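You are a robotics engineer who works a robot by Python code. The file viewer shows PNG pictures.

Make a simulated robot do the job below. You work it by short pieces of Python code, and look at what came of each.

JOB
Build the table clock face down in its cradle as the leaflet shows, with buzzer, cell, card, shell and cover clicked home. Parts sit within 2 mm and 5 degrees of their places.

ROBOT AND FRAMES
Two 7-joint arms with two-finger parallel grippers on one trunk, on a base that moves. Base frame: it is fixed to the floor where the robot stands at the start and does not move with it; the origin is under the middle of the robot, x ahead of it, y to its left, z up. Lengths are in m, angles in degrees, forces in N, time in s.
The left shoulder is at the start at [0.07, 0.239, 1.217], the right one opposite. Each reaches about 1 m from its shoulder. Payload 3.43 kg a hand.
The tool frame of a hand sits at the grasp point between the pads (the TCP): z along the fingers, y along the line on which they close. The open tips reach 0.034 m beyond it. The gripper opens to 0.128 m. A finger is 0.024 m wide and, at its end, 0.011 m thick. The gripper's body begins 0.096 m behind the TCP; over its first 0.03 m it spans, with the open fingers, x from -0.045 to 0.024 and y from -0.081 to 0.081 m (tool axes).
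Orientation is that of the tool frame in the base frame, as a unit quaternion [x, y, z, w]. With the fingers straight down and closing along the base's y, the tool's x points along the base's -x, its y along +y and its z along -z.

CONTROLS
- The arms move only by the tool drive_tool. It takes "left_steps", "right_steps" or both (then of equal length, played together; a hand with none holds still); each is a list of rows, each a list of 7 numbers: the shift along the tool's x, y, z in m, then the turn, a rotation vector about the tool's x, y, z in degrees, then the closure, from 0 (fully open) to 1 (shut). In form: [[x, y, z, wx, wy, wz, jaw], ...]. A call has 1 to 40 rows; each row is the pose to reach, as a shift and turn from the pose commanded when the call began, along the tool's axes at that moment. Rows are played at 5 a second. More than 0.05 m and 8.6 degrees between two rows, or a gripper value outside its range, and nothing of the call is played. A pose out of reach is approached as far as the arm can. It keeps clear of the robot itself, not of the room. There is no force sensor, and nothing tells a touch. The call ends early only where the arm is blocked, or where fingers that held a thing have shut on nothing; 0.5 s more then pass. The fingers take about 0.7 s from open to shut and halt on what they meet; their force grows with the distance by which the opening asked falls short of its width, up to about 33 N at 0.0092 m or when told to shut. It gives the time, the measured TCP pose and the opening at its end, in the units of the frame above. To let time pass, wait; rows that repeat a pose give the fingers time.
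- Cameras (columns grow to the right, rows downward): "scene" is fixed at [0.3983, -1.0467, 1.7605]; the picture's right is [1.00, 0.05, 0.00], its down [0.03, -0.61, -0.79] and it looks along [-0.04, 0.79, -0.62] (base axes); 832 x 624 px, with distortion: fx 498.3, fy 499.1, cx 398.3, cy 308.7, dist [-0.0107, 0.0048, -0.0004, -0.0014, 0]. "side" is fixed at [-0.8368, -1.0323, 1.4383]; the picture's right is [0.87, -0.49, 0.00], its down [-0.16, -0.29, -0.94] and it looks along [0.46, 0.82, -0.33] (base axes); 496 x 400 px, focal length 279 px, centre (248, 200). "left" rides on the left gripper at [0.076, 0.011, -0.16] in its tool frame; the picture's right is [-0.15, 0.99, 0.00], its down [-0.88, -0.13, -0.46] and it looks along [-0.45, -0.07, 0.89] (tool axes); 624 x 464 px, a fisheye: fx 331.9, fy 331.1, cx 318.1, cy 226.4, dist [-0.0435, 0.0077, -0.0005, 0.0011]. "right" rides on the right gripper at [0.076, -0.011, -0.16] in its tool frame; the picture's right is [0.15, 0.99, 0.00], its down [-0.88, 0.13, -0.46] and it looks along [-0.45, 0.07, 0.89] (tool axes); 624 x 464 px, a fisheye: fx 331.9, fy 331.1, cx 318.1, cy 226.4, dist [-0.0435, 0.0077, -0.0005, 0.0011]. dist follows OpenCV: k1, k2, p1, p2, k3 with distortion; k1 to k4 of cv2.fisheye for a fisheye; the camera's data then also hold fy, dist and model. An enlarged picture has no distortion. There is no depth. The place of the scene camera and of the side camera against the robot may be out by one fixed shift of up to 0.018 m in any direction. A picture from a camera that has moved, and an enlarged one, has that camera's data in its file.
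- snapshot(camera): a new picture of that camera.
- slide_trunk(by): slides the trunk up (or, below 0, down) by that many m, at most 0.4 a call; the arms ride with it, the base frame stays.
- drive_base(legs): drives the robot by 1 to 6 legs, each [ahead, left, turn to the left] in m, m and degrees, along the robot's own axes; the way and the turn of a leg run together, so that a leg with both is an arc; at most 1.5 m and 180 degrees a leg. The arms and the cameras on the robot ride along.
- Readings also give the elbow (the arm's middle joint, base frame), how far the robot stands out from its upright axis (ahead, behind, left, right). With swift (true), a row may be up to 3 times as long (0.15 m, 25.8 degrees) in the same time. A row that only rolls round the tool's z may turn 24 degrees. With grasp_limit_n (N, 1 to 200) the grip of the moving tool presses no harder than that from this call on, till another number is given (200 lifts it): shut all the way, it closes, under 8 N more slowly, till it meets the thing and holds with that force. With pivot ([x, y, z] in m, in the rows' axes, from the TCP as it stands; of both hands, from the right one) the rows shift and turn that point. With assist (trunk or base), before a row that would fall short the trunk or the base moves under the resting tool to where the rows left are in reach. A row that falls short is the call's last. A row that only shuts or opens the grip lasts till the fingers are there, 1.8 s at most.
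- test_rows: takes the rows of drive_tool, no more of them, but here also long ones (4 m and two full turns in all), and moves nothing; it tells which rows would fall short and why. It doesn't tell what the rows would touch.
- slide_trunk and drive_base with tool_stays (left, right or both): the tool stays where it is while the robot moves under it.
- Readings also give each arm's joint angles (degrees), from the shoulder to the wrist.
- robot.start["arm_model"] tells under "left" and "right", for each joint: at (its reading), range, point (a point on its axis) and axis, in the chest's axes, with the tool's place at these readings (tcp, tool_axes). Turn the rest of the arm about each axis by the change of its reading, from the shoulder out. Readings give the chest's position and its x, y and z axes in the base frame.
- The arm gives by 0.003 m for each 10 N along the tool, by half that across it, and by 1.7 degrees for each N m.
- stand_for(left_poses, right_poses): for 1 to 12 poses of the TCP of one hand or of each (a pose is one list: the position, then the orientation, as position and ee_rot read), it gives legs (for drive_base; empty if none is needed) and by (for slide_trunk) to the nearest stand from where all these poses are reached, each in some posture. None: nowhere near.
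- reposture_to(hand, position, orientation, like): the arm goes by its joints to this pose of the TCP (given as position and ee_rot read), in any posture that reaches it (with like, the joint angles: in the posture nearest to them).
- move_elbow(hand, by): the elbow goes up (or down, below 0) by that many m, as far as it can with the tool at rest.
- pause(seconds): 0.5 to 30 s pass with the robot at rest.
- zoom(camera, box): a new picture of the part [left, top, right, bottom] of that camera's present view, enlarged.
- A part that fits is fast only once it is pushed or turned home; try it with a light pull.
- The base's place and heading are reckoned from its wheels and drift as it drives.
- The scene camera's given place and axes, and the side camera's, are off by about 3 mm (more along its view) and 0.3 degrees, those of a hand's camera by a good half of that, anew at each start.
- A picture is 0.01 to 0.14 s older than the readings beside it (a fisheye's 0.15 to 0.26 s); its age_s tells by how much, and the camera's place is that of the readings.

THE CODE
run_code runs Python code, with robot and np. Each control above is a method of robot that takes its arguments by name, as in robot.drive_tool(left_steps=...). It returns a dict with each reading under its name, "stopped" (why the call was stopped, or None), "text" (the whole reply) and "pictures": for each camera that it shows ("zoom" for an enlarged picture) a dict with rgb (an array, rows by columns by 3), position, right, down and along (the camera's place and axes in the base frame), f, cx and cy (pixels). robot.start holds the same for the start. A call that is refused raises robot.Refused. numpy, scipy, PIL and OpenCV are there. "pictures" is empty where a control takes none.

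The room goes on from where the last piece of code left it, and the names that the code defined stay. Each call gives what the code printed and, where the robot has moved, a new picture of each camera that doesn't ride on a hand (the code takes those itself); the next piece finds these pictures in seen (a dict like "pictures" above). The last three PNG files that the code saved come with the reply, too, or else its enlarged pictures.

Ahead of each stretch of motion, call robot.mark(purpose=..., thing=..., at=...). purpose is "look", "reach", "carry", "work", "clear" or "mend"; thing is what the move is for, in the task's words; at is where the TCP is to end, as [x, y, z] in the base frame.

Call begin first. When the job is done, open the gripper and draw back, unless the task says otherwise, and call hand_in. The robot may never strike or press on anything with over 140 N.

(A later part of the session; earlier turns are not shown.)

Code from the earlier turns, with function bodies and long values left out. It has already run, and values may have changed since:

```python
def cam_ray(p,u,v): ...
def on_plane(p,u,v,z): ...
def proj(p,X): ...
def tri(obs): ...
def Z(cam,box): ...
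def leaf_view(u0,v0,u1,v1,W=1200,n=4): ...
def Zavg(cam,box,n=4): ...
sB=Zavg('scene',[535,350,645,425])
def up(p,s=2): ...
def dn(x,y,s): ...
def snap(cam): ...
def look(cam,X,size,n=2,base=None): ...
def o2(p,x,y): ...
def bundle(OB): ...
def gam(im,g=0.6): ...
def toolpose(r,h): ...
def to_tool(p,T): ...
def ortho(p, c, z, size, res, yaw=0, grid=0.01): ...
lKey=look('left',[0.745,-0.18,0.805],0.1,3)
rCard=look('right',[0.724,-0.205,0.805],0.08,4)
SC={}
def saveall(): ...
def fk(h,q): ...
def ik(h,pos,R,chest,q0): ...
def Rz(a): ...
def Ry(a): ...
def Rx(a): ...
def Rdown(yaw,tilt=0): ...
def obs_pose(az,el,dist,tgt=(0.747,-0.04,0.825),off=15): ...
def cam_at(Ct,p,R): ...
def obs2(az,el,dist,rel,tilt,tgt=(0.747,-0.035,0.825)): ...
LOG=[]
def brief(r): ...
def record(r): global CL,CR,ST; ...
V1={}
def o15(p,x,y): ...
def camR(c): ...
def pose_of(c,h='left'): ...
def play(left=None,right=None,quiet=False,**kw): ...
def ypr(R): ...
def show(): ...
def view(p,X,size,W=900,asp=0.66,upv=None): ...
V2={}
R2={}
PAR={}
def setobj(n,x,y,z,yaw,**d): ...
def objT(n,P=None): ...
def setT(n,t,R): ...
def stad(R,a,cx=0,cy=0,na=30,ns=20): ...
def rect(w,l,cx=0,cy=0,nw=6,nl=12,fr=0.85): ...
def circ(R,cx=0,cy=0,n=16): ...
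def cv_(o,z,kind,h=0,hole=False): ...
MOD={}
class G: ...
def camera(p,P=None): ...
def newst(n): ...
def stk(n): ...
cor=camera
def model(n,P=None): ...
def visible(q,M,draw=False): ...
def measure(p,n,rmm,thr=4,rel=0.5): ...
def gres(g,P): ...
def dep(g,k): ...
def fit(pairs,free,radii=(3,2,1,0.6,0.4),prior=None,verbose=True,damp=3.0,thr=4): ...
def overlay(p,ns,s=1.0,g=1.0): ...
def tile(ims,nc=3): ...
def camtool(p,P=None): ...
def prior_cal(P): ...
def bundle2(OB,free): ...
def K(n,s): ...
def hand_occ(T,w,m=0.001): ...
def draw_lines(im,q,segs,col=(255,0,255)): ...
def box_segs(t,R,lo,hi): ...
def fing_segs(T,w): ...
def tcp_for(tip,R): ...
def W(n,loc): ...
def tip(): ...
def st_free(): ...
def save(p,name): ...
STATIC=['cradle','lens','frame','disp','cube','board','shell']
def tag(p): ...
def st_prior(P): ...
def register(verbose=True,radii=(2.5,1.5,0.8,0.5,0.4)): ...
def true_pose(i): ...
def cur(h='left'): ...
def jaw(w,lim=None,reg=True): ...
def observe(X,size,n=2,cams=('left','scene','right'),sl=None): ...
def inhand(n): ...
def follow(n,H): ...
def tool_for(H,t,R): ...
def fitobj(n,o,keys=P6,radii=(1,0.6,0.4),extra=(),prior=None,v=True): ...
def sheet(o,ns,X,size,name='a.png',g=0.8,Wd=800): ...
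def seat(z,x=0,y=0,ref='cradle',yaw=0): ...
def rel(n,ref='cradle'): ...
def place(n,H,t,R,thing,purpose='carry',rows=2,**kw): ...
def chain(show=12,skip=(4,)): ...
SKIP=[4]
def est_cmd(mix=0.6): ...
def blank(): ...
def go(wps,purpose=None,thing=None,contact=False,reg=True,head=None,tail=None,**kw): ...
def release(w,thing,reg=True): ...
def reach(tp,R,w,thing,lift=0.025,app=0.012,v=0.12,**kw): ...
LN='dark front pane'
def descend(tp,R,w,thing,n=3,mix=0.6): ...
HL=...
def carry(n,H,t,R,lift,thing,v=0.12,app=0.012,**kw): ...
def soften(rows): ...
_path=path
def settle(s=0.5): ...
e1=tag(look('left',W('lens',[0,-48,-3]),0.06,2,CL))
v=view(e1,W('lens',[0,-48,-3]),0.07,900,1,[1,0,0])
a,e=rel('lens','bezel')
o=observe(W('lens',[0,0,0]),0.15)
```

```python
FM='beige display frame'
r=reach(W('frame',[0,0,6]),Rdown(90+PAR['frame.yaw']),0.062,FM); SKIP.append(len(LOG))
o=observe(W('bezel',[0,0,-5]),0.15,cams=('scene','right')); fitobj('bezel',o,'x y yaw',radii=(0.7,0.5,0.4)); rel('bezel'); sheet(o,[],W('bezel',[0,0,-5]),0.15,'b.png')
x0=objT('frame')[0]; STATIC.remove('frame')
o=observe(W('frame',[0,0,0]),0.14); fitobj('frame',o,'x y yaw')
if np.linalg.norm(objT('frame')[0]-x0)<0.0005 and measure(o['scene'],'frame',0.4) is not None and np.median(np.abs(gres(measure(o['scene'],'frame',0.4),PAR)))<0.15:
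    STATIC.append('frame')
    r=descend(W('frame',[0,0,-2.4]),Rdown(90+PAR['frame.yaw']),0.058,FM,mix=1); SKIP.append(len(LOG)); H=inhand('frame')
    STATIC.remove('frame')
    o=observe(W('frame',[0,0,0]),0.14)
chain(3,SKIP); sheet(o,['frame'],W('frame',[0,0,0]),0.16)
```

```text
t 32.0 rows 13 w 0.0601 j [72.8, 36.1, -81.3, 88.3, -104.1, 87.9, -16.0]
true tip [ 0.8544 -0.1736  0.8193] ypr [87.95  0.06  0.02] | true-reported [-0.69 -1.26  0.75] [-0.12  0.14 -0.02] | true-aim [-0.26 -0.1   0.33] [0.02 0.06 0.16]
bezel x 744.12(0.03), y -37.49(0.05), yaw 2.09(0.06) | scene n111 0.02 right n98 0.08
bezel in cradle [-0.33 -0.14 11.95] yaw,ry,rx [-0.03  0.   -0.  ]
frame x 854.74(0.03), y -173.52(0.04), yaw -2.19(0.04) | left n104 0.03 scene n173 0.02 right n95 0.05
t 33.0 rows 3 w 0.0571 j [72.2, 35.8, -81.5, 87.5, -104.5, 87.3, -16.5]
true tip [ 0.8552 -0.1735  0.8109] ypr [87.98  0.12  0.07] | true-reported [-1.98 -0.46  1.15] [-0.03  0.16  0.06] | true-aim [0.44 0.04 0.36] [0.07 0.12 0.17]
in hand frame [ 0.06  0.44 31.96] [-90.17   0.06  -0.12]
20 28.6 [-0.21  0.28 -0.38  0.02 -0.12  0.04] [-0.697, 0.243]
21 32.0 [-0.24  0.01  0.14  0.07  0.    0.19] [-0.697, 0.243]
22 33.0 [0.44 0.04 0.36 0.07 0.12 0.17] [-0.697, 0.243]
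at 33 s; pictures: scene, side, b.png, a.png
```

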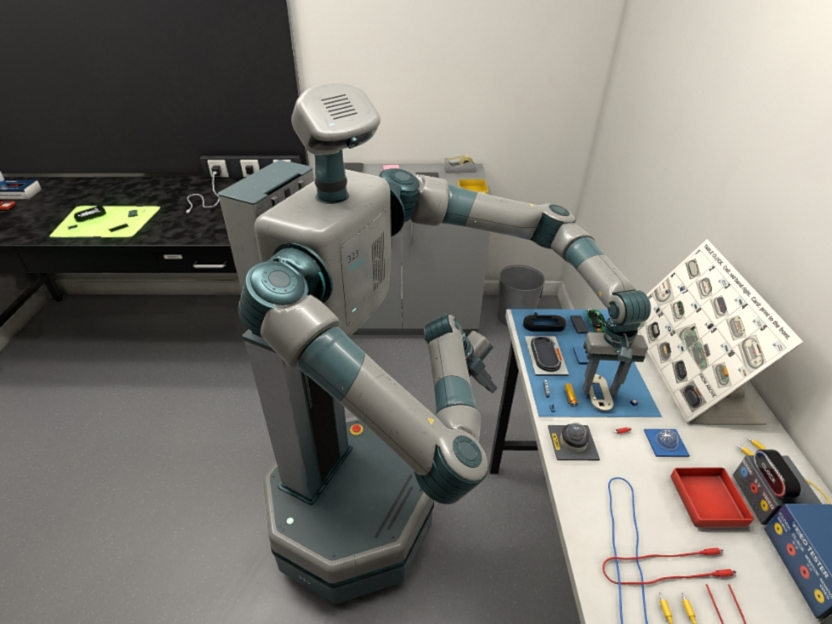

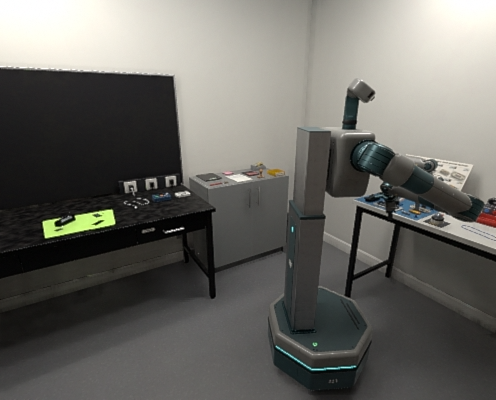

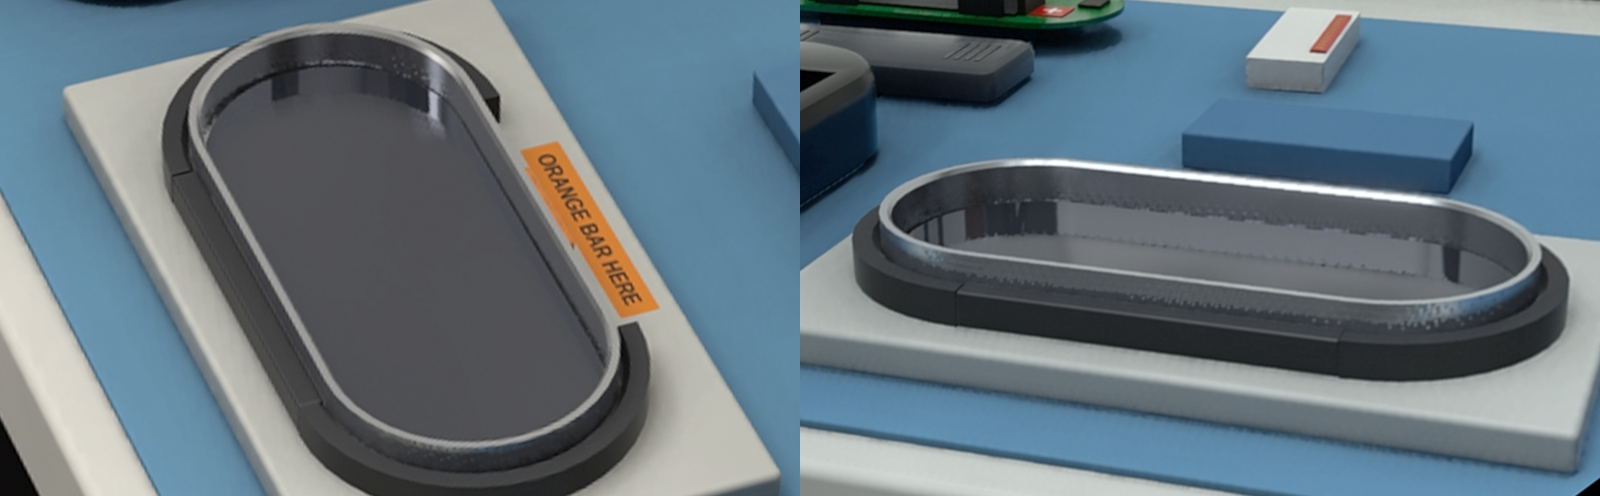

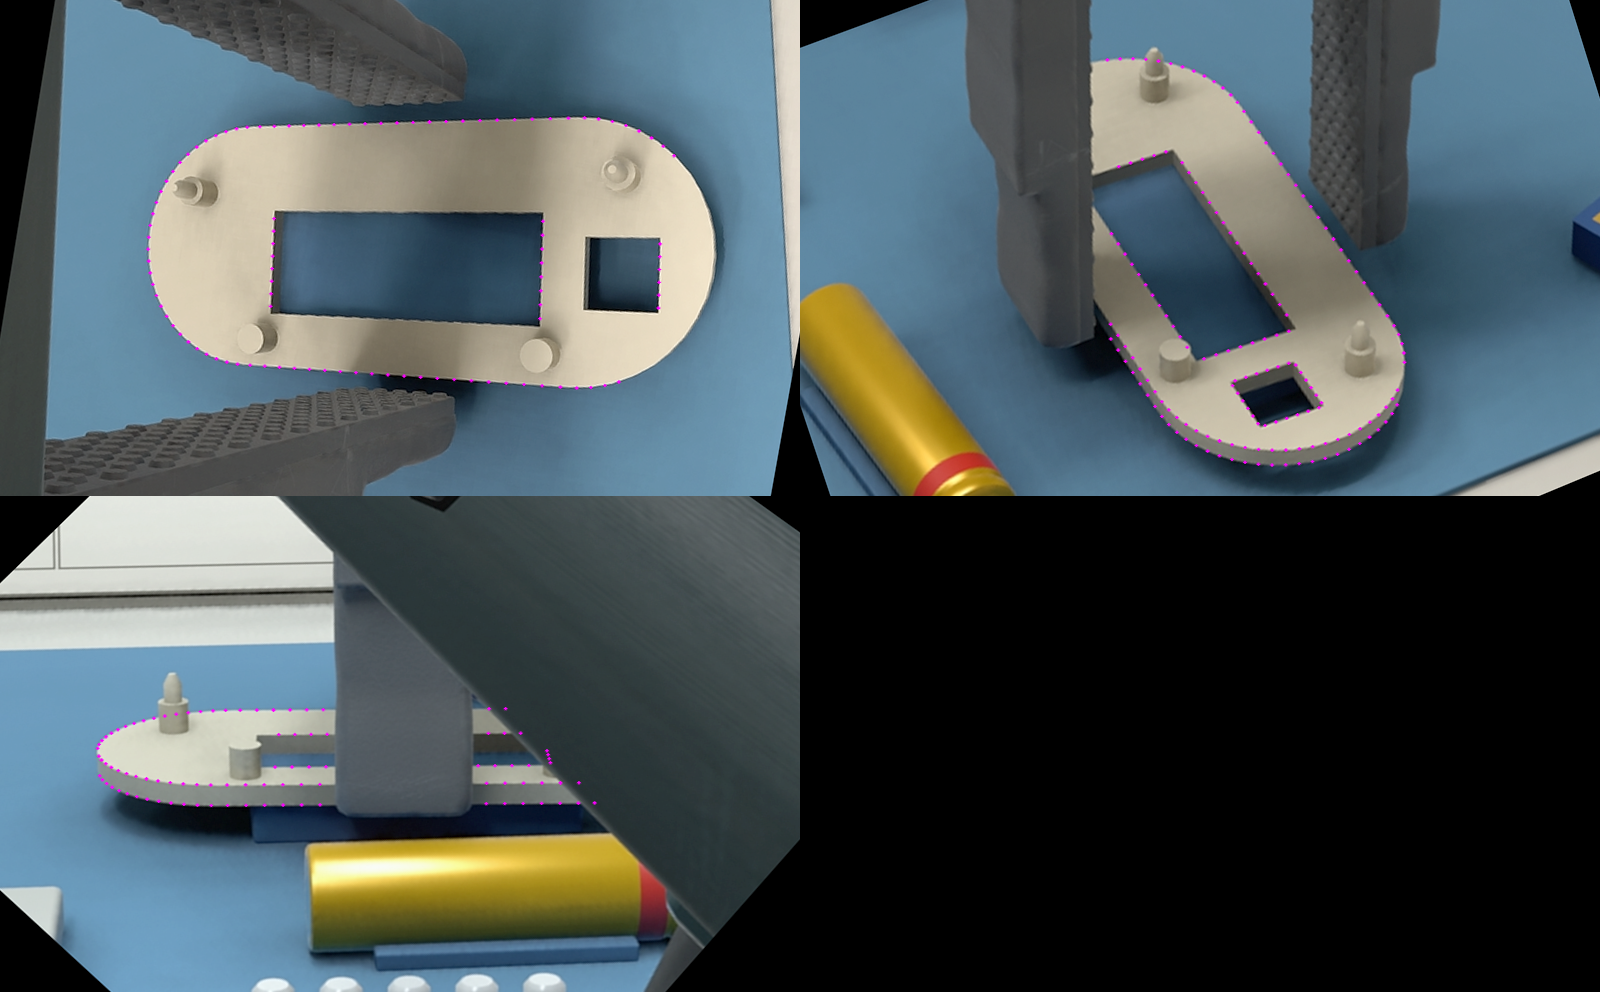

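```python
STATIC.append('frame'); x0=objT('frame')
jaw(0,8,reg=False); STATIC.remove('frame'); register(False)
o=observe(W('frame',[0,0,0]),0.14); fitobj('frame',o); HF=inhand('frame')
V3={k:tag(look('left',X,s,3,CL)) for k,(X,s) in dict(key=([0.724,-0.167,0.81],0.06),card=([0.726,-0.224,0.808],0.04),cell=([0.784,-0.182,0.81],0.08)).items()}
sS=tag(look('scene',[0.844,-0.033,0.808],0.2,3)); rS=tag(look('right',[0.844,-0.033,0.808],0.09,2,CR))
MOD['stand1']=lambda g:[cv_(rect(g.w,g.l,0,0,10,20),0,1,g.H),cv_(rect(g.w,g.l,0,0,10,20),-g.H,9,g.H)]
setobj('stand1',844.3,-33.5,808.8,2.12,w=28,l=66,H=9)
MOD['key']=lambda g:[cv_(rect(g.w,g.l,0,0,4,20),0,1,g.H),cv_(rect(g.w,g.l,0,0,4,20),-g.H,9,g.H)]+[cv_(circ(g.r,0,i*g.p,12),g.bh,0) for i in range(-2,3)]
setobj('key',724,-167.0,812.8,-0.4,w=6.8,l=47.2,H=13,r=2.1,p=9.6,bh=5)
MOD['cstand']=lambda g:[cv_(rect(g.w,g.l,0,0,6,10),0,1,g.H),cv_(rect(g.w,g.l,0,0,6,10),-g.H,9,g.H),cv_(rect(g.sw,g.sl,0,0,2,8),0,9,0,True)]
X1,e=tri([(cor(V1['key']),*dn(1343-936,615,1.5)),(cor(rCard),*dn(1352-936,457,1.5)),(cor(lKey),*dn(285,364,1.5))]); print(X1,e)
X2,e=tri([(cor(V1['key']),*dn(1284-936,773,1.5)),(cor(sB),*dn(308,974,2))]); print(X2,e)
X3,e=tri([(cor(V1['key']),*dn(1261-936,714,1.5)),(cor(lKey),*dn(160,434,1.5))]); print(X3,e)
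X4,e=tri([(cor(V1['key']),*dn(1318-936,662,1.5)),(cor(sB),*dn(270,864,2))]); print(X4,e)
setobj('cstand',*((X1+X2)/2*1e3),2.12,w=10,l=20,H=5,sw=1.6,sl=12)
MOD['card']=lambda g:[cv_(rect(g.w,g.l,0,0,1,10,0.8),0,2),cv_(rect(g.w,g.l,0,0,2,10,1),0,9),cv_(rect(g.w,g.l,0,0,2,10,1),-g.H,9)]
setobj('card',*((X3+X4)/2*1e3),2.12,w=1,l=11,H=15)
NS=['stand1','key','cstand','card']
save(tile([overlay(p,NS) for p in (V3['key'],V3['card'],V3['cell'],rS,R2['key'])]+[overlay(sS,NS)[:624,100:724]]),'a.png')
```

```text
t 34.2 w 0.0501
true tip [ 0.8552 -0.174   0.8104] ypr [87.93  0.32 -0.07] | true-reported [-0.38 -0.29 -0.12] [ 0.01  0.12 -0.05] | true-aim [ 0.44 -0.48 -0.11] [-0.07  0.32  0.12]
frame x 855.17(0.06), y -174.19(0.08), z 813.60(0.09), yaw -2.02(0.05), rx -0.05(0.04), ry -0.32(0.07) | left n86 0.03 scene n149 0.02 right n82 0.02
in hand frame [ 0.16  0.04 30.82] [-89.98   0.02  -0.64]
[ 0.7244 -0.2163  0.8043] [0.00022153938508260806, 0.0001533468045945797, 0.00018480260367731386]
[ 0.7343 -0.2355  0.8046] [0.00012231317185221627, 0.0001223131718522325]
[ 0.7296 -0.2311  0.8146] [0.00015922996216162245, 0.0001592299621616389]
[ 0.7292 -0.2208  0.8143] [0.00013126540233386862, 0.00013126540233393425]
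at 34 s; pictures: scene, side, a.png
```

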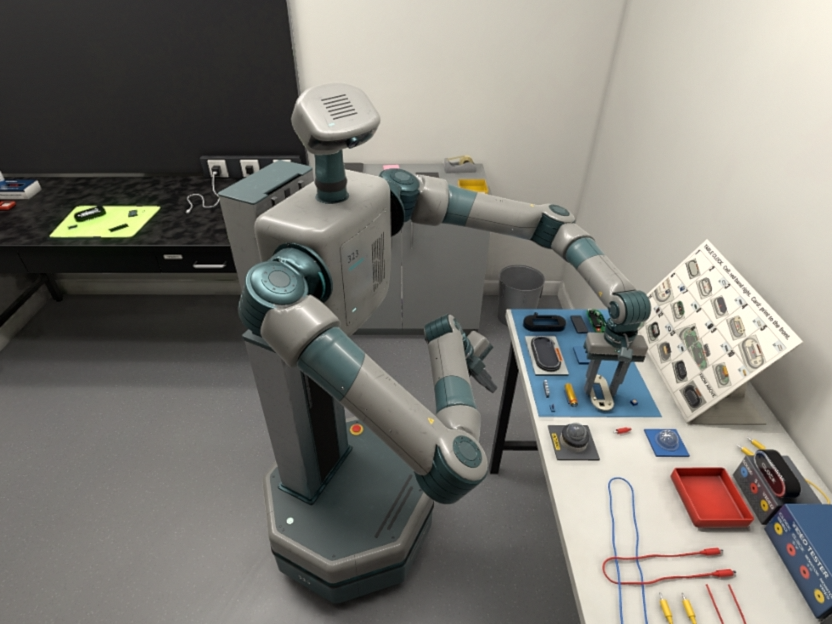

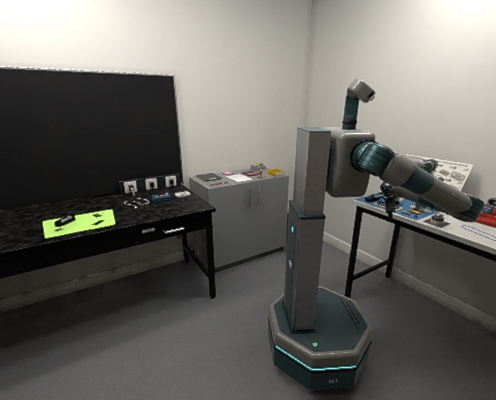

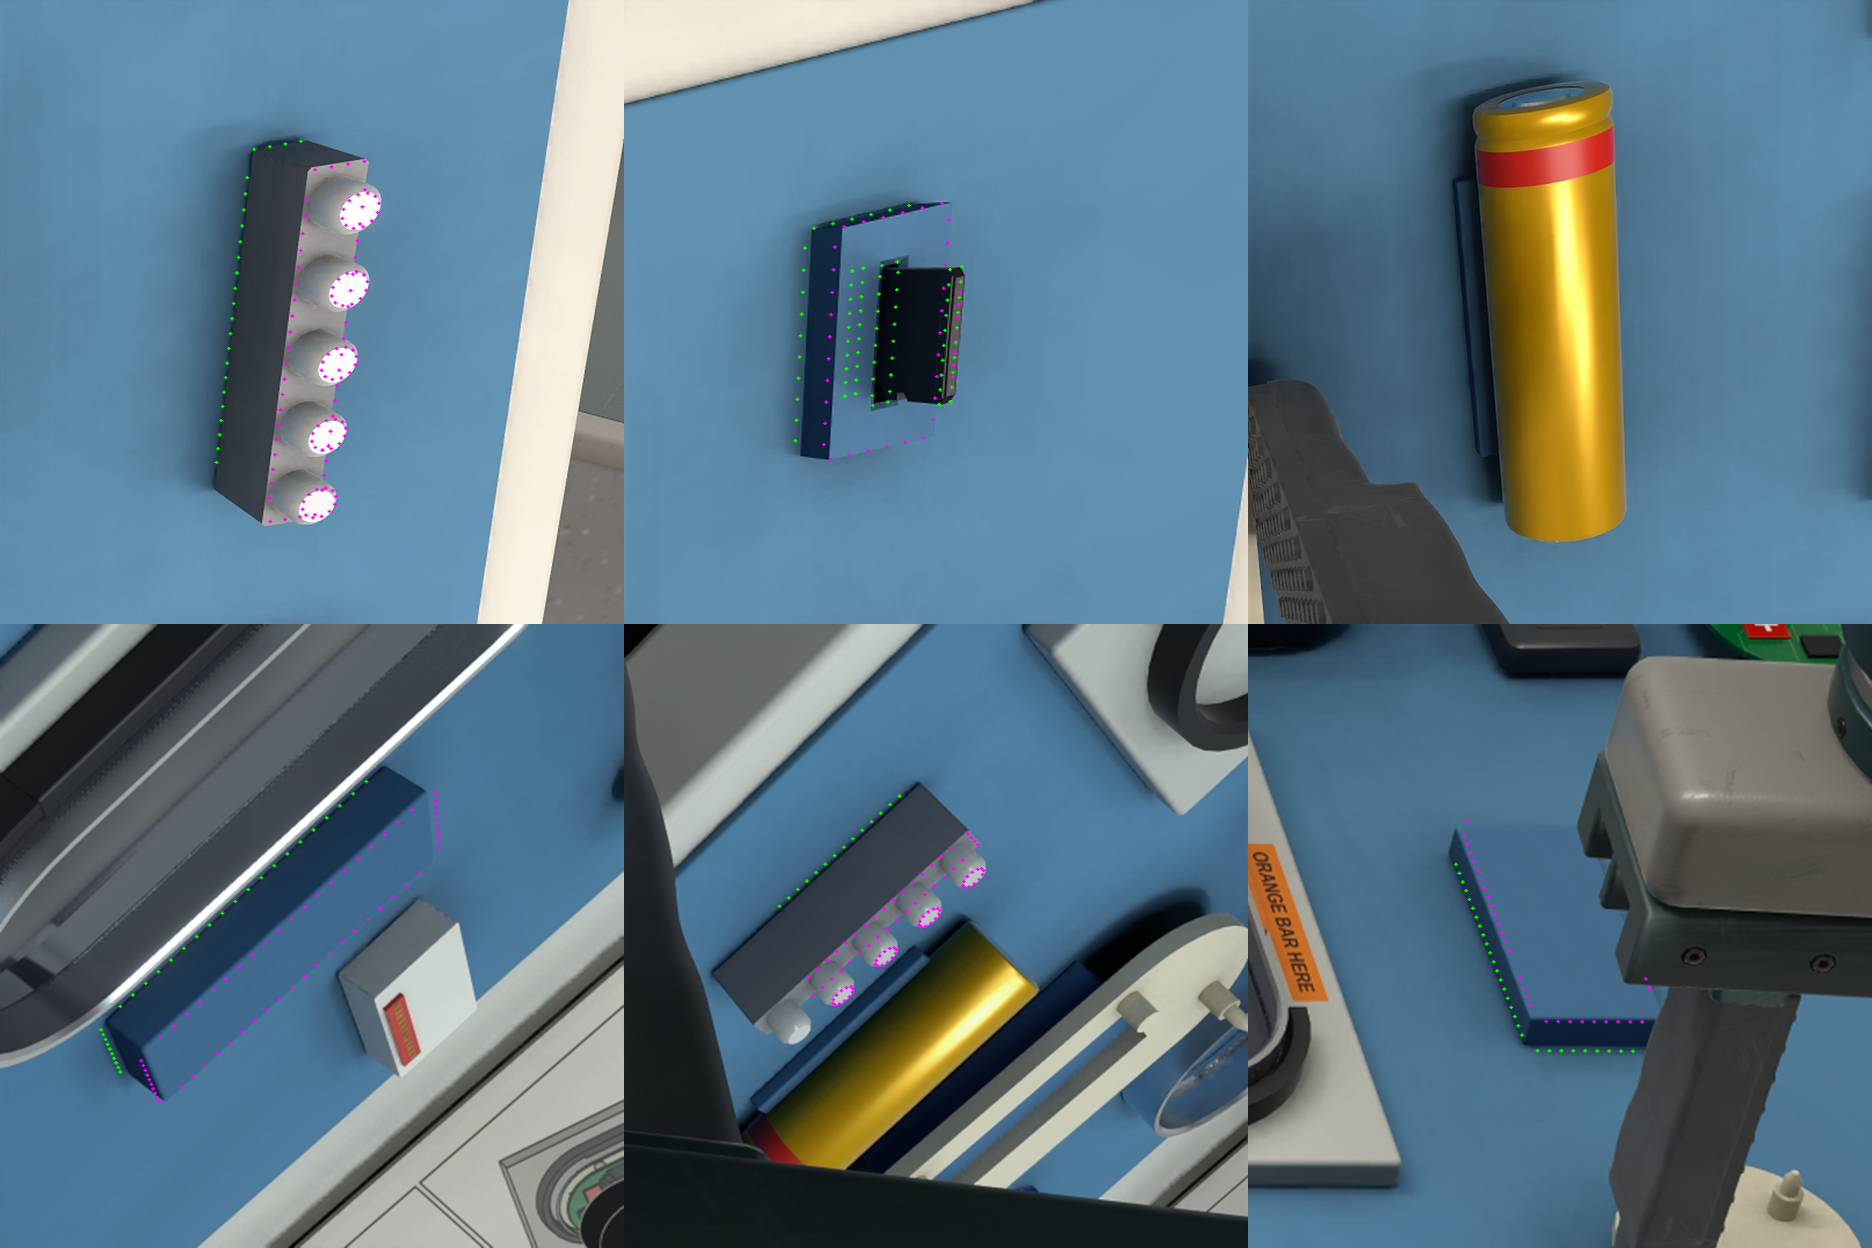

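```python
fit([(p,'key') for p in (V3['key'],V1['key'],V2['key'],lKey,R2['key'],SC['key'])],K('key','x y z yaw w l r p bh'),radii=(0.6,0.4,0.3))
fit([(p,'cstand') for p in (V3['card'],V1['key'],V2['key'],lKey,SC['key'])],K('cstand','x y z yaw w l'),radii=(0.8,0.5,0.3))
STATIC+=['key']
r=carry('frame',HF,*seat(4+3,ref='bezel'),0.026,FM,reg=False); SKIP.append(len(LOG)); settle(); follow('frame',HF)
o=observe(W('frame',[0,0,-3]),0.15); fitobj('frame',o,radii=(0.6,0.4,0.3)); HF=inhand('frame'); rel('frame','bezel'); chain(3,SKIP)
oS=observe(W('stand1',[0,0,0]),0.09); fitobj('stand1',oS,'x y z yaw w l',radii=(2,1.2,0.6,0.4))
sheet(o,['frame'],W('frame',[0,0,-3]),0.16)
```

```text
l23/key n83 0.24 | L1/key n108 0.02 | L2/key n108 0.09 | L0/key n105 0.08 | right/key n74 0.02 | scene/key n102 0.03
key.x 724.34(0.01), key.y -166.89(0.01), key.z 812.44(0.02), key.yaw -0.70(0.05), key.w 7.10(0.03), key.l 48.06(0.07), key.r 2.24(0.01), key.p 9.69(0.01), key.bh 5.20(0.03)
l23/cstand n24 0.02 | L1/cstand n17 0.20 | L2/cstand n15 0.21 | L0/cstand n20 0.06 | scene/cstand n26 0.06
cstand.x 729.35(0.04), cstand.y -225.90(0.03), cstand.z 804.89(0.05), cstand.yaw 2.08(0.27), cstand.w 9.40(0.07), cstand.l 19.90(0.05)
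t 36.9 rows 12 w 0.0501 j [67.9, 57.1, -81.4, 119.1, -105.0, 87.0, -2.1]
t 37.4 w 0.0501
true tip [ 0.7437 -0.037   0.8235] ypr [91.81  0.49 -0.18] | true-reported [-1.27 -1.96  1.06] [-0.24 -0.02  0.04] | true-aim [-0.43  0.33 -0.15] [-0.18 -0.15 -0.26]
frame x 743.81(0.03), y -37.04(0.04), z 826.30(0.04), yaw 1.85(0.04), rx -0.11(0.03), ry 0.01(0.07) | left n93 0.03 scene n165 0.03 right n159 0.04
in hand frame [ 0.12 -0.04 30.97] [-89.95  -0.02  -0.46]
frame in bezel [-0.29  0.46  6.51] yaw,ry,rx [-0.24  0.01 -0.11]
23 34.2 [ 0.43 -0.46 -0.08  0.02  0.3   0.15] [-0.697, 0.243]
24 36.9 [ 0.8   2.08 -0.94  0.08 -0.05 -0.25] [-0.697, 0.243]
25 37.4 [-0.31  0.18 -0.17 -0.12 -0.1  -0.21] [-0.697, 0.243]
stand1 x 843.91(0.06), y -34.81(0.06), z 809.02(0.10), yaw 2.18(0.07), w 29.54(0.05), l 65.10(0.08) | left n58 0.01 scene n46 0.04 right n26 0.10
at 37 s; pictures: scene, side, a.png
```

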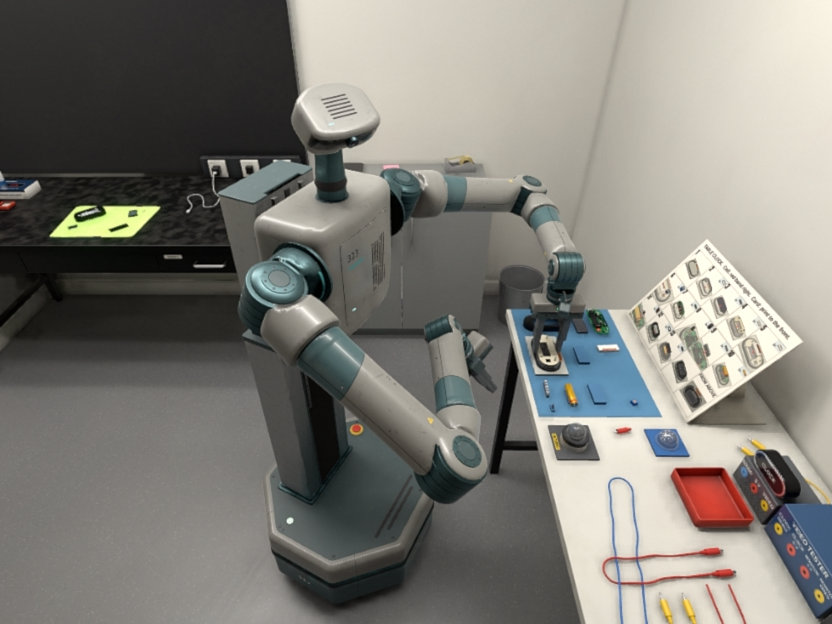

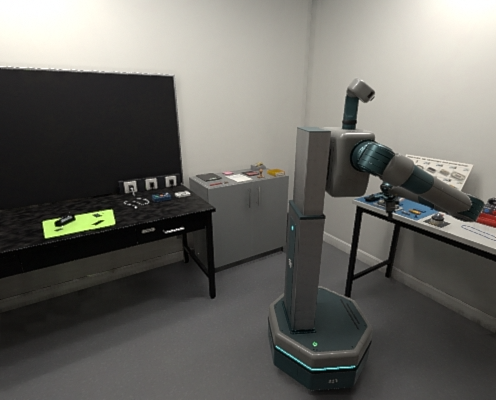

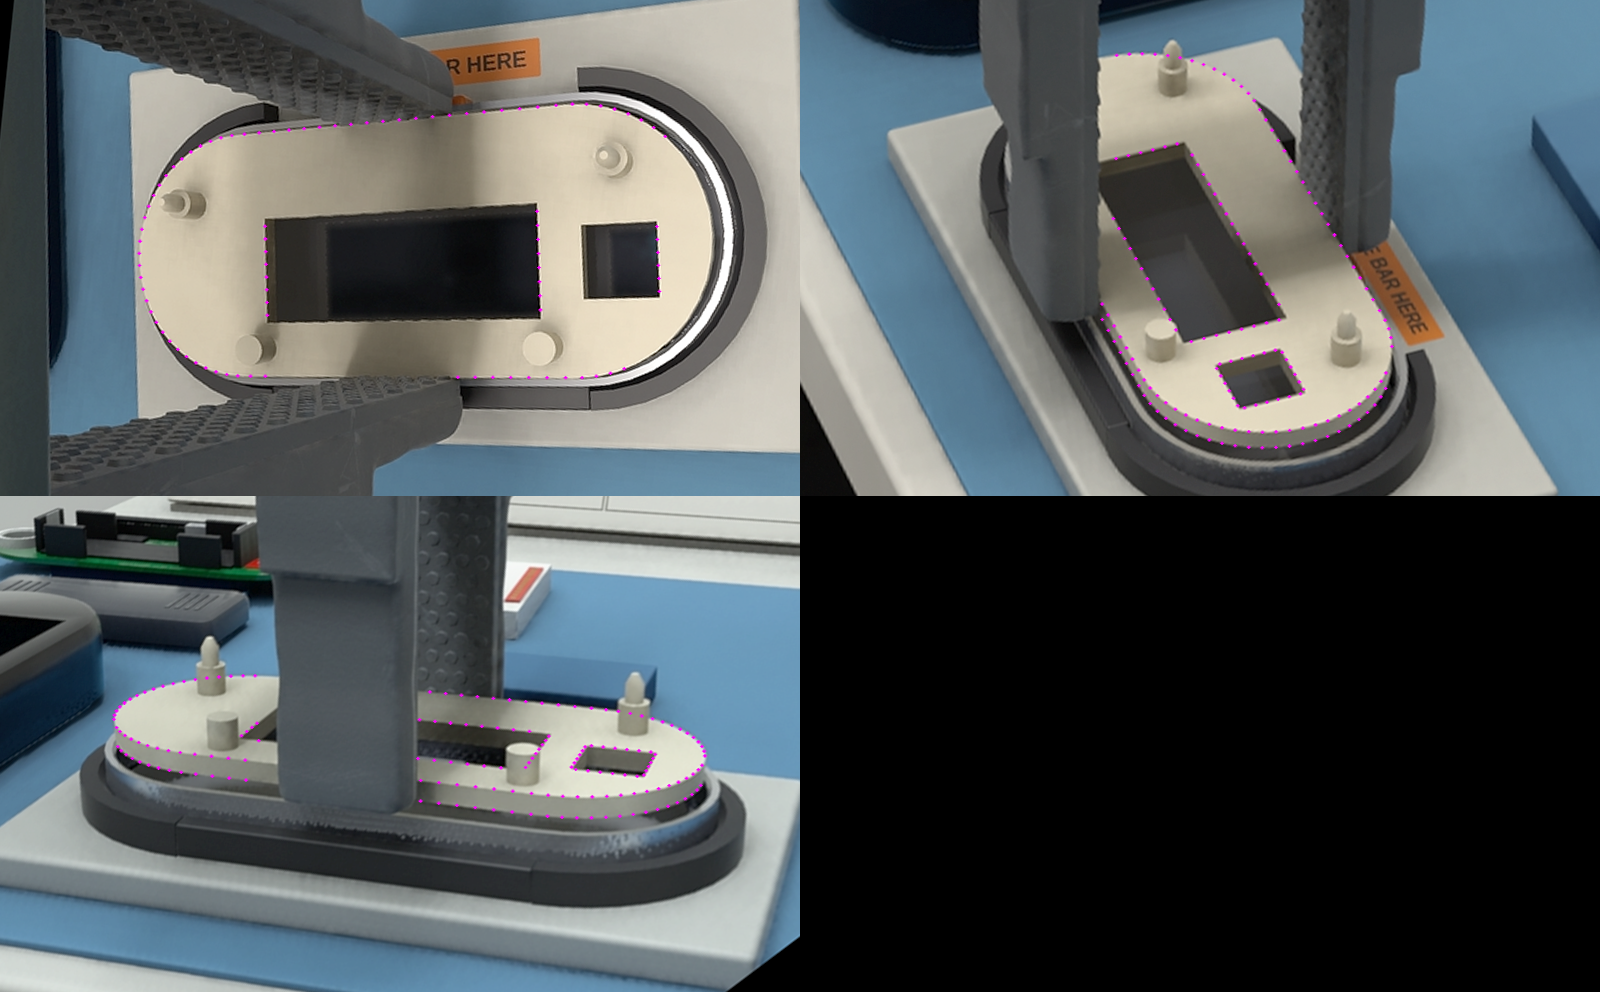

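```python
STATIC+=['stand1']
MOD['stand2']=MOD['stand1']; setobj('stand2',854.7,-173.5,809,2.12,w=29.5,l=65,H=9)
oS=observe(W('stand2',[0,0,0]),0.09,cams=('scene','right')); fitobj('stand2',oS,'x y yaw',radii=(3,2,1.2,0.6,0.4)); fitobj('stand2',oS,'x y yaw w l',radii=(0.6,0.4)); sheet(oS,['stand2'],W('stand2',[0,0,0]),0.1,'b.png',Wd=500)
est_cmd(0.3)
r=place('frame',HF,*seat(3.3,ref='bezel'),FM,rows=3,contact=True); SKIP.append(len(LOG))
o=observe(W('frame',[0,0,-3]),0.15); fitobj('frame',{'left':o['left'],'right':o['right']},radii=(0.6,0.4,0.3)); H=inhand('frame'); a,e=rel('frame','bezel')
if np.hypot(a[0],a[1])<0.55 and abs(e[0])<0.3:
    release(0.060,FM); setT('frame',*seat(-4.5,ref='bezel'))
    o=observe(W('frame',[0,0,0]),0.15); fitobj('frame',o,radii=(1,0.6,0.4,0.3)); rel('frame','bezel'); rel('frame')
sheet(o,['frame'],W('frame',[0,0,0]),0.16); chain(3,SKIP)
```

```text
stand2 x 849.08(0.04), y -175.35(0.10), yaw 2.17(0.14) | scene n50 0.01 right n39 0.34
stand2 x 849.08(0.07), y -175.35(1.34), yaw 2.17(0.14), w 29.51(0.09), l 65.00(2.68) | scene n50 0.01 right n39 0.34
t 38.3 rows 3 w 0.0501 j [67.6, 57.0, -81.4, 118.8, -105.2, 86.8, -1.8]
true tip [ 0.7441 -0.0368  0.8211] ypr [92.29  0.52 -0.12] | true-reported [-1.38 -0.2   2.6 ] [-0.01 -0.04 -0.03] | true-aim [0.1  0.62 1.01] [-0.09  0.07  0.26]
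frame x 744.15(0.04), y -36.91(0.04), z 824.17(0.04), yaw 2.29(0.05), rx -0.05(0.03), ry 0.10(0.08) | left n92 0.03 right n159 0.03
in hand frame [ 0.15  0.03 30.9 ] [-90.    -0.04  -0.42]
frame in bezel [0.06 0.58 4.38] yaw,ry,rx [ 0.2   0.1  -0.05]
24 36.9 [ 0.81  2.09 -0.97  0.08 -0.05 -0.25] [-0.697, 0.243]
25 37.4 [-0.36  0.14 -0.03 -0.16 -0.08 -0.21] [-0.697, 0.243]
26 38.3 [-0.15  0.71  0.98 -0.18  0.01  0.11] [-0.697, 0.243]
at 38 s; pictures: scene, side, b.png, a.png
```

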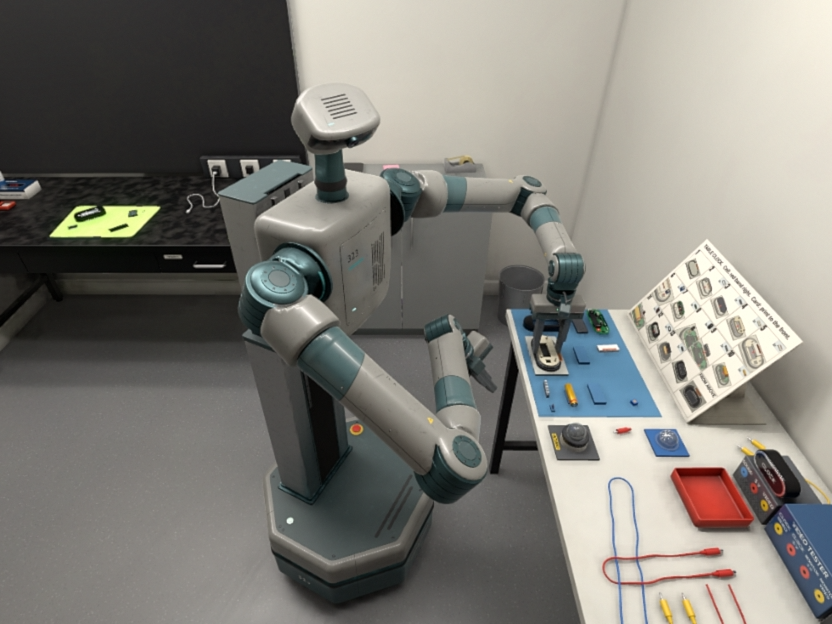

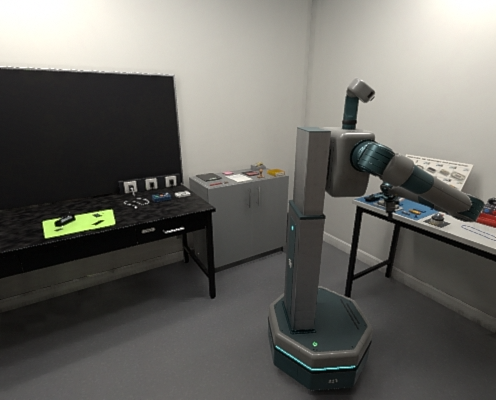

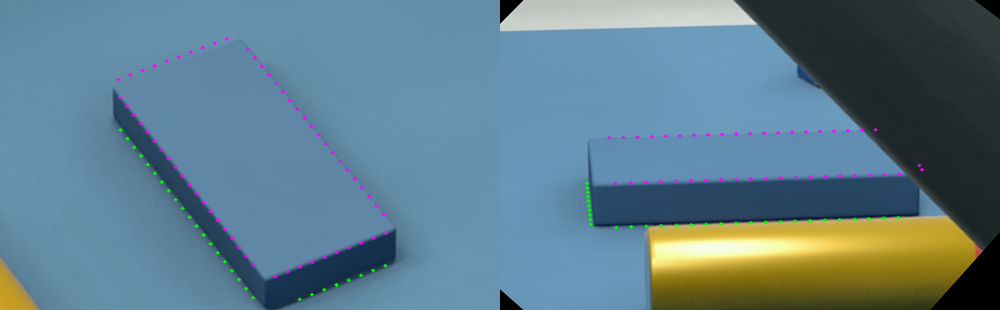

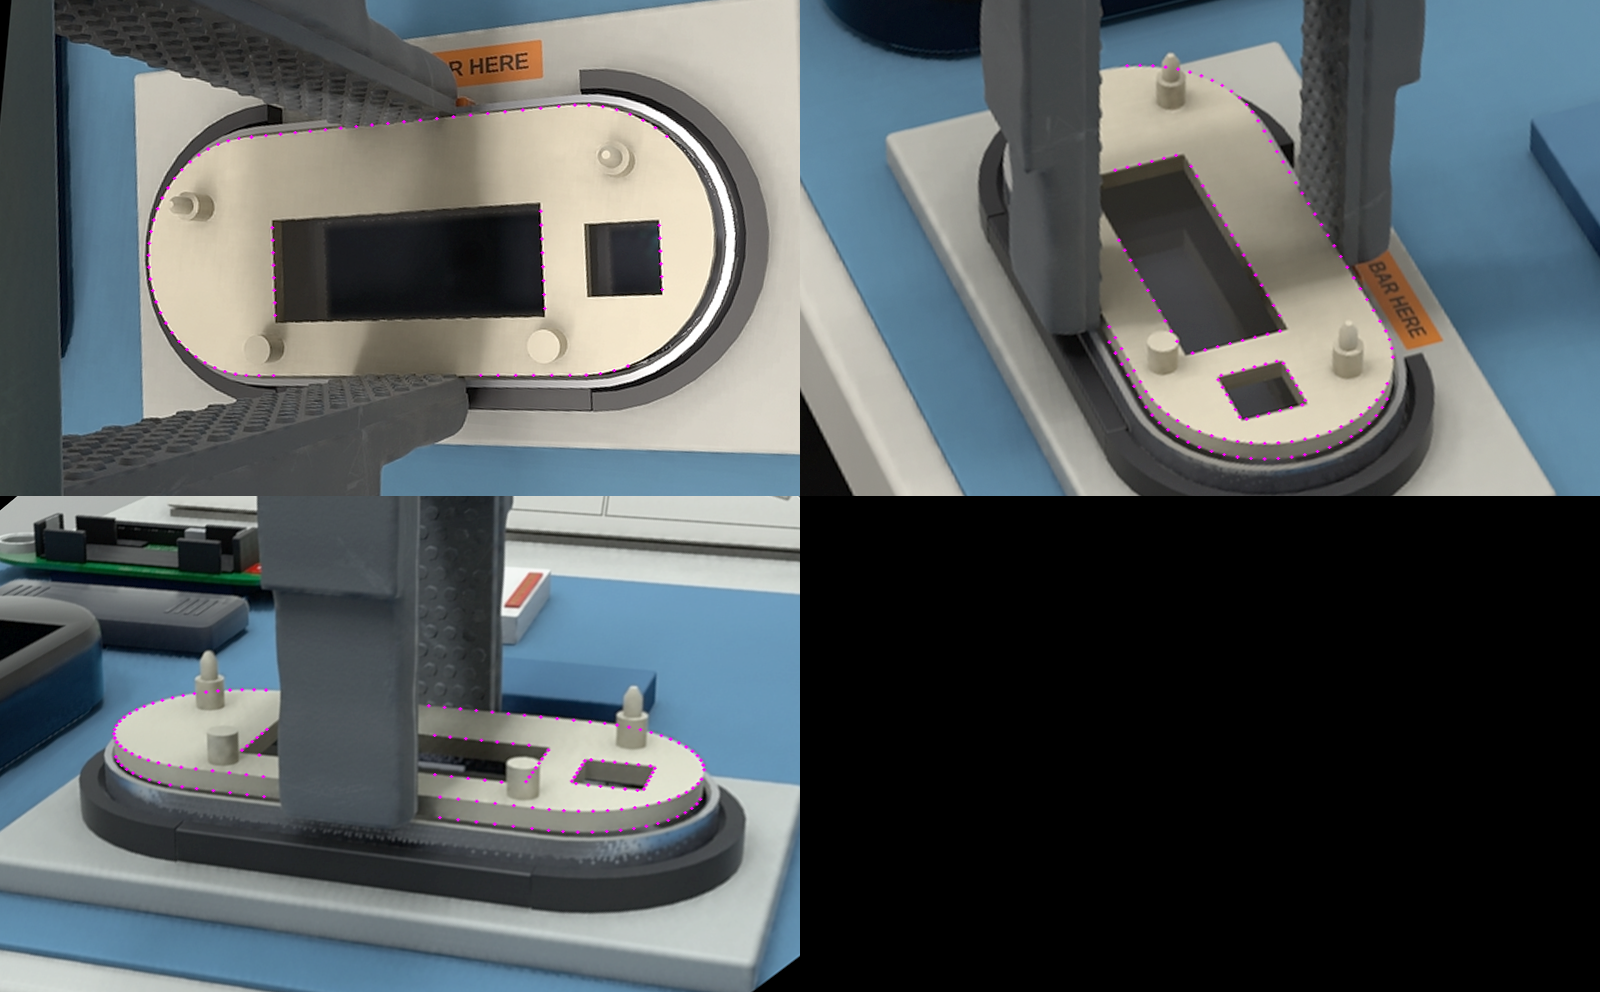

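```python
r=place('frame',HF,*seat(3.5,ref='bezel'),FM,rows=2); SKIP.append(len(LOG)); a,e=rel('frame','bezel')
if np.hypot(a[0],a[1])<0.6 and abs(e[0])<0.35:
    release(0.060,FM); setT('frame',*seat(-4.5,ref='bezel'))
    o=observe(W('frame',[0,0,0]),0.15); fitobj('frame',o,radii=(1,0.6,0.4,0.3)); rel('frame','bezel'); rel('frame')
    sheet(o,['frame'],W('frame',[0,0,0]),0.16)
else: blank()
chain(3,SKIP)
```

```text
t 39.2 rows 2 w 0.0504 j [67.6, 56.9, -81.4, 118.9, -105.4, 86.9, -1.9]
true tip [ 0.7441 -0.0378  0.8207] ypr [92.32  0.35 -0.1 ] | true-reported [-0.19 -0.28  0.97] [-0.11 -0.13  0.39] | true-aim [ 0.02 -0.38  0.45] [-0.06 -0.1   0.28]
frame in bezel [-0.   -0.38  3.95] yaw,ry,rx [ 0.28 -0.1  -0.07]
t 39.7 w 0.0603
true tip [ 0.7433 -0.0386  0.8192] ypr [91.93  0.31 -0.1 ] | true-reported [-1.22 -2.01  1.39] [-0.12 -0.17  0.  ] | true-aim [-0.74 -1.18 -1.02] [-0.07 -0.14 -0.1 ]
frame x 744.08(0.04), y -37.68(0.05), z 815.58(0.05), yaw 1.79(0.08), rx -0.12(0.05), ry -0.41(0.11) | left n81 0.06 scene n97 0.18 right n141 0.21
frame in bezel [-0.04 -0.19 -4.21] yaw,ry,rx [-0.3  -0.41 -0.14]
frame in cradle [-0.37 -0.33  7.74] yaw,ry,rx [-0.33 -0.41 -0.14]
26 38.3 [-0.05  0.78  1.01 -0.16  0.03  0.1 ] [-0.697, 0.243]
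27 39.2 [-0.03  0.4   1.47 -0.22 -0.07  0.38] [-0.697, 0.243]
28 39.7 [-0.79 -0.45  0.01 -0.19 -0.11  0.01] [-0.697, 0.243]
at 40 s; pictures: scene, side, a.png
```

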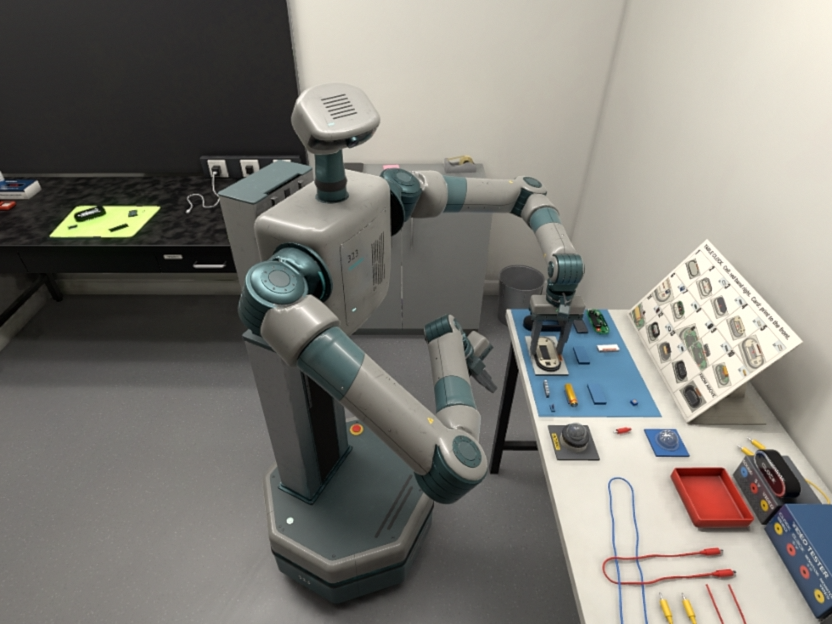

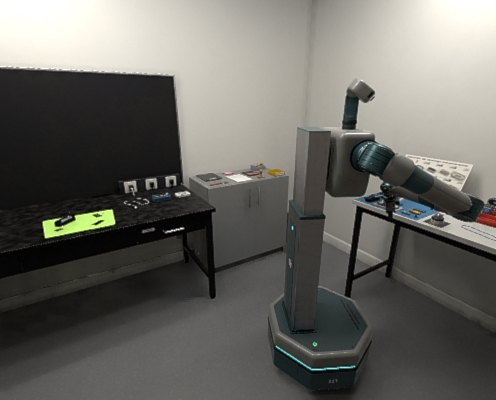

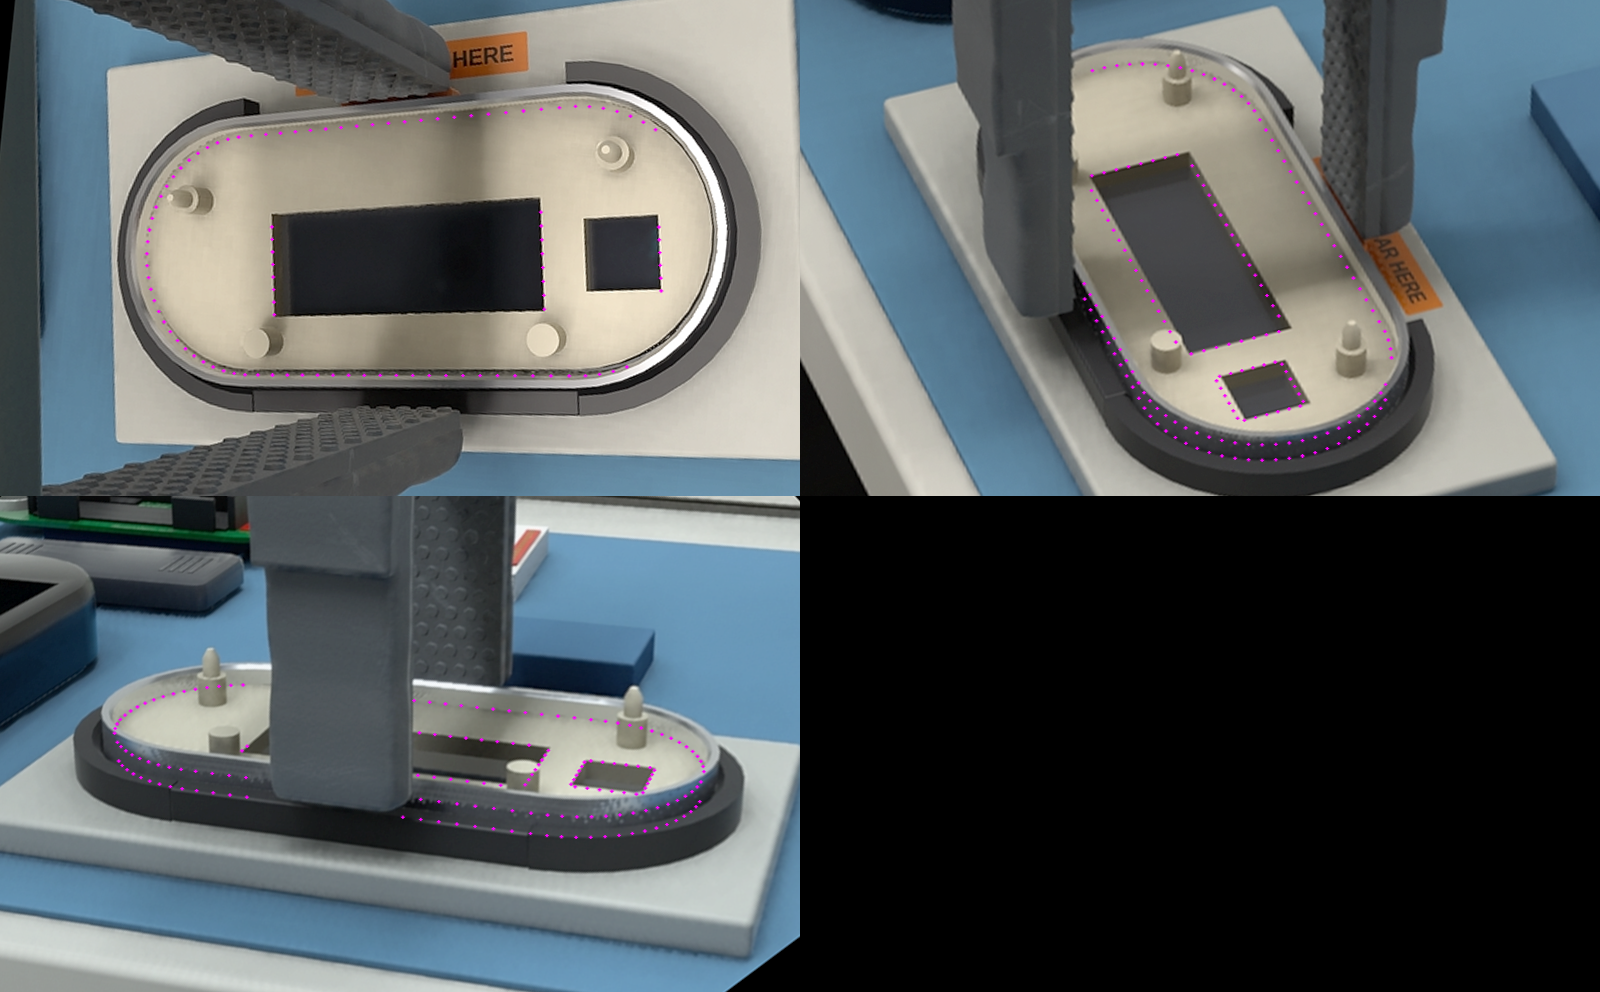

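```python
MOD['frame']=lambda g:[cv_(rect(g.ww,g.wl,g.wx,g.wy,8,16),0,0,g.H,True),cv_(rect(g.sw,g.sl,g.sx,g.sy,8,8),0,0,g.H,True)]
PAR['frame.x']+=0.9
fitobj('frame',o,radii=(1,0.6,0.4,0.3)); rel('frame')
fitobj('bezel',o,'x y z yaw',radii=(1,0.6,0.4,0.3)); rel('bezel')
v=view(o['left'],W('frame',[0,0,0]),0.16,800,0.62,[1,0,0]); 
MOD['posts']=lambda g:[cv_(circ(g.r,g.x1,s*g.y1,16),g.h,1,g.h) for s in (1,-1)]+[cv_(circ(g.r,x,y,16),g.h,1,g.h) for x,y in ((14,-44),(11,46))]
setobj('posts',0,0,0,0,r=3,x1=-18.5,y1=28.5,h=5.7); setT('posts',*objT('frame'))
fitobj('posts',o,'r x1 y1 h',radii=(1.2,0.8,0.5,0.3))
sheet(o,['frame','bezel','posts'],W('frame',[0,0,0]),0.16)
```

```text
frame x 745.27(0.04), y -37.50(0.05), z 815.29(0.06), yaw 1.87(0.06), rx -0.09(0.08), ry 0.35(0.22) | left n80 0.03 scene n80 0.02 right n55 0.03
frame in cradle [ 0.83 -0.19  7.45] yaw,ry,rx [-0.25  0.36 -0.07]
bezel x 744.88(0.03), y -37.72(0.06), z 819.82(0.05), yaw 1.89(0.05) | left n89 0.05 scene n86 0.09 right n81 0.08
bezel in cradle [ 0.42 -0.4  11.98] yaw,ry,rx [-0.23  0.   -0.  ]
posts r 3.01(0.03), x1 -19.54(0.05), y1 29.97(0.05), h 6.14(0.04) | left n44 0.04 scene n42 0.14 right n56 0.08
at 40 s; pictures: a.png
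```

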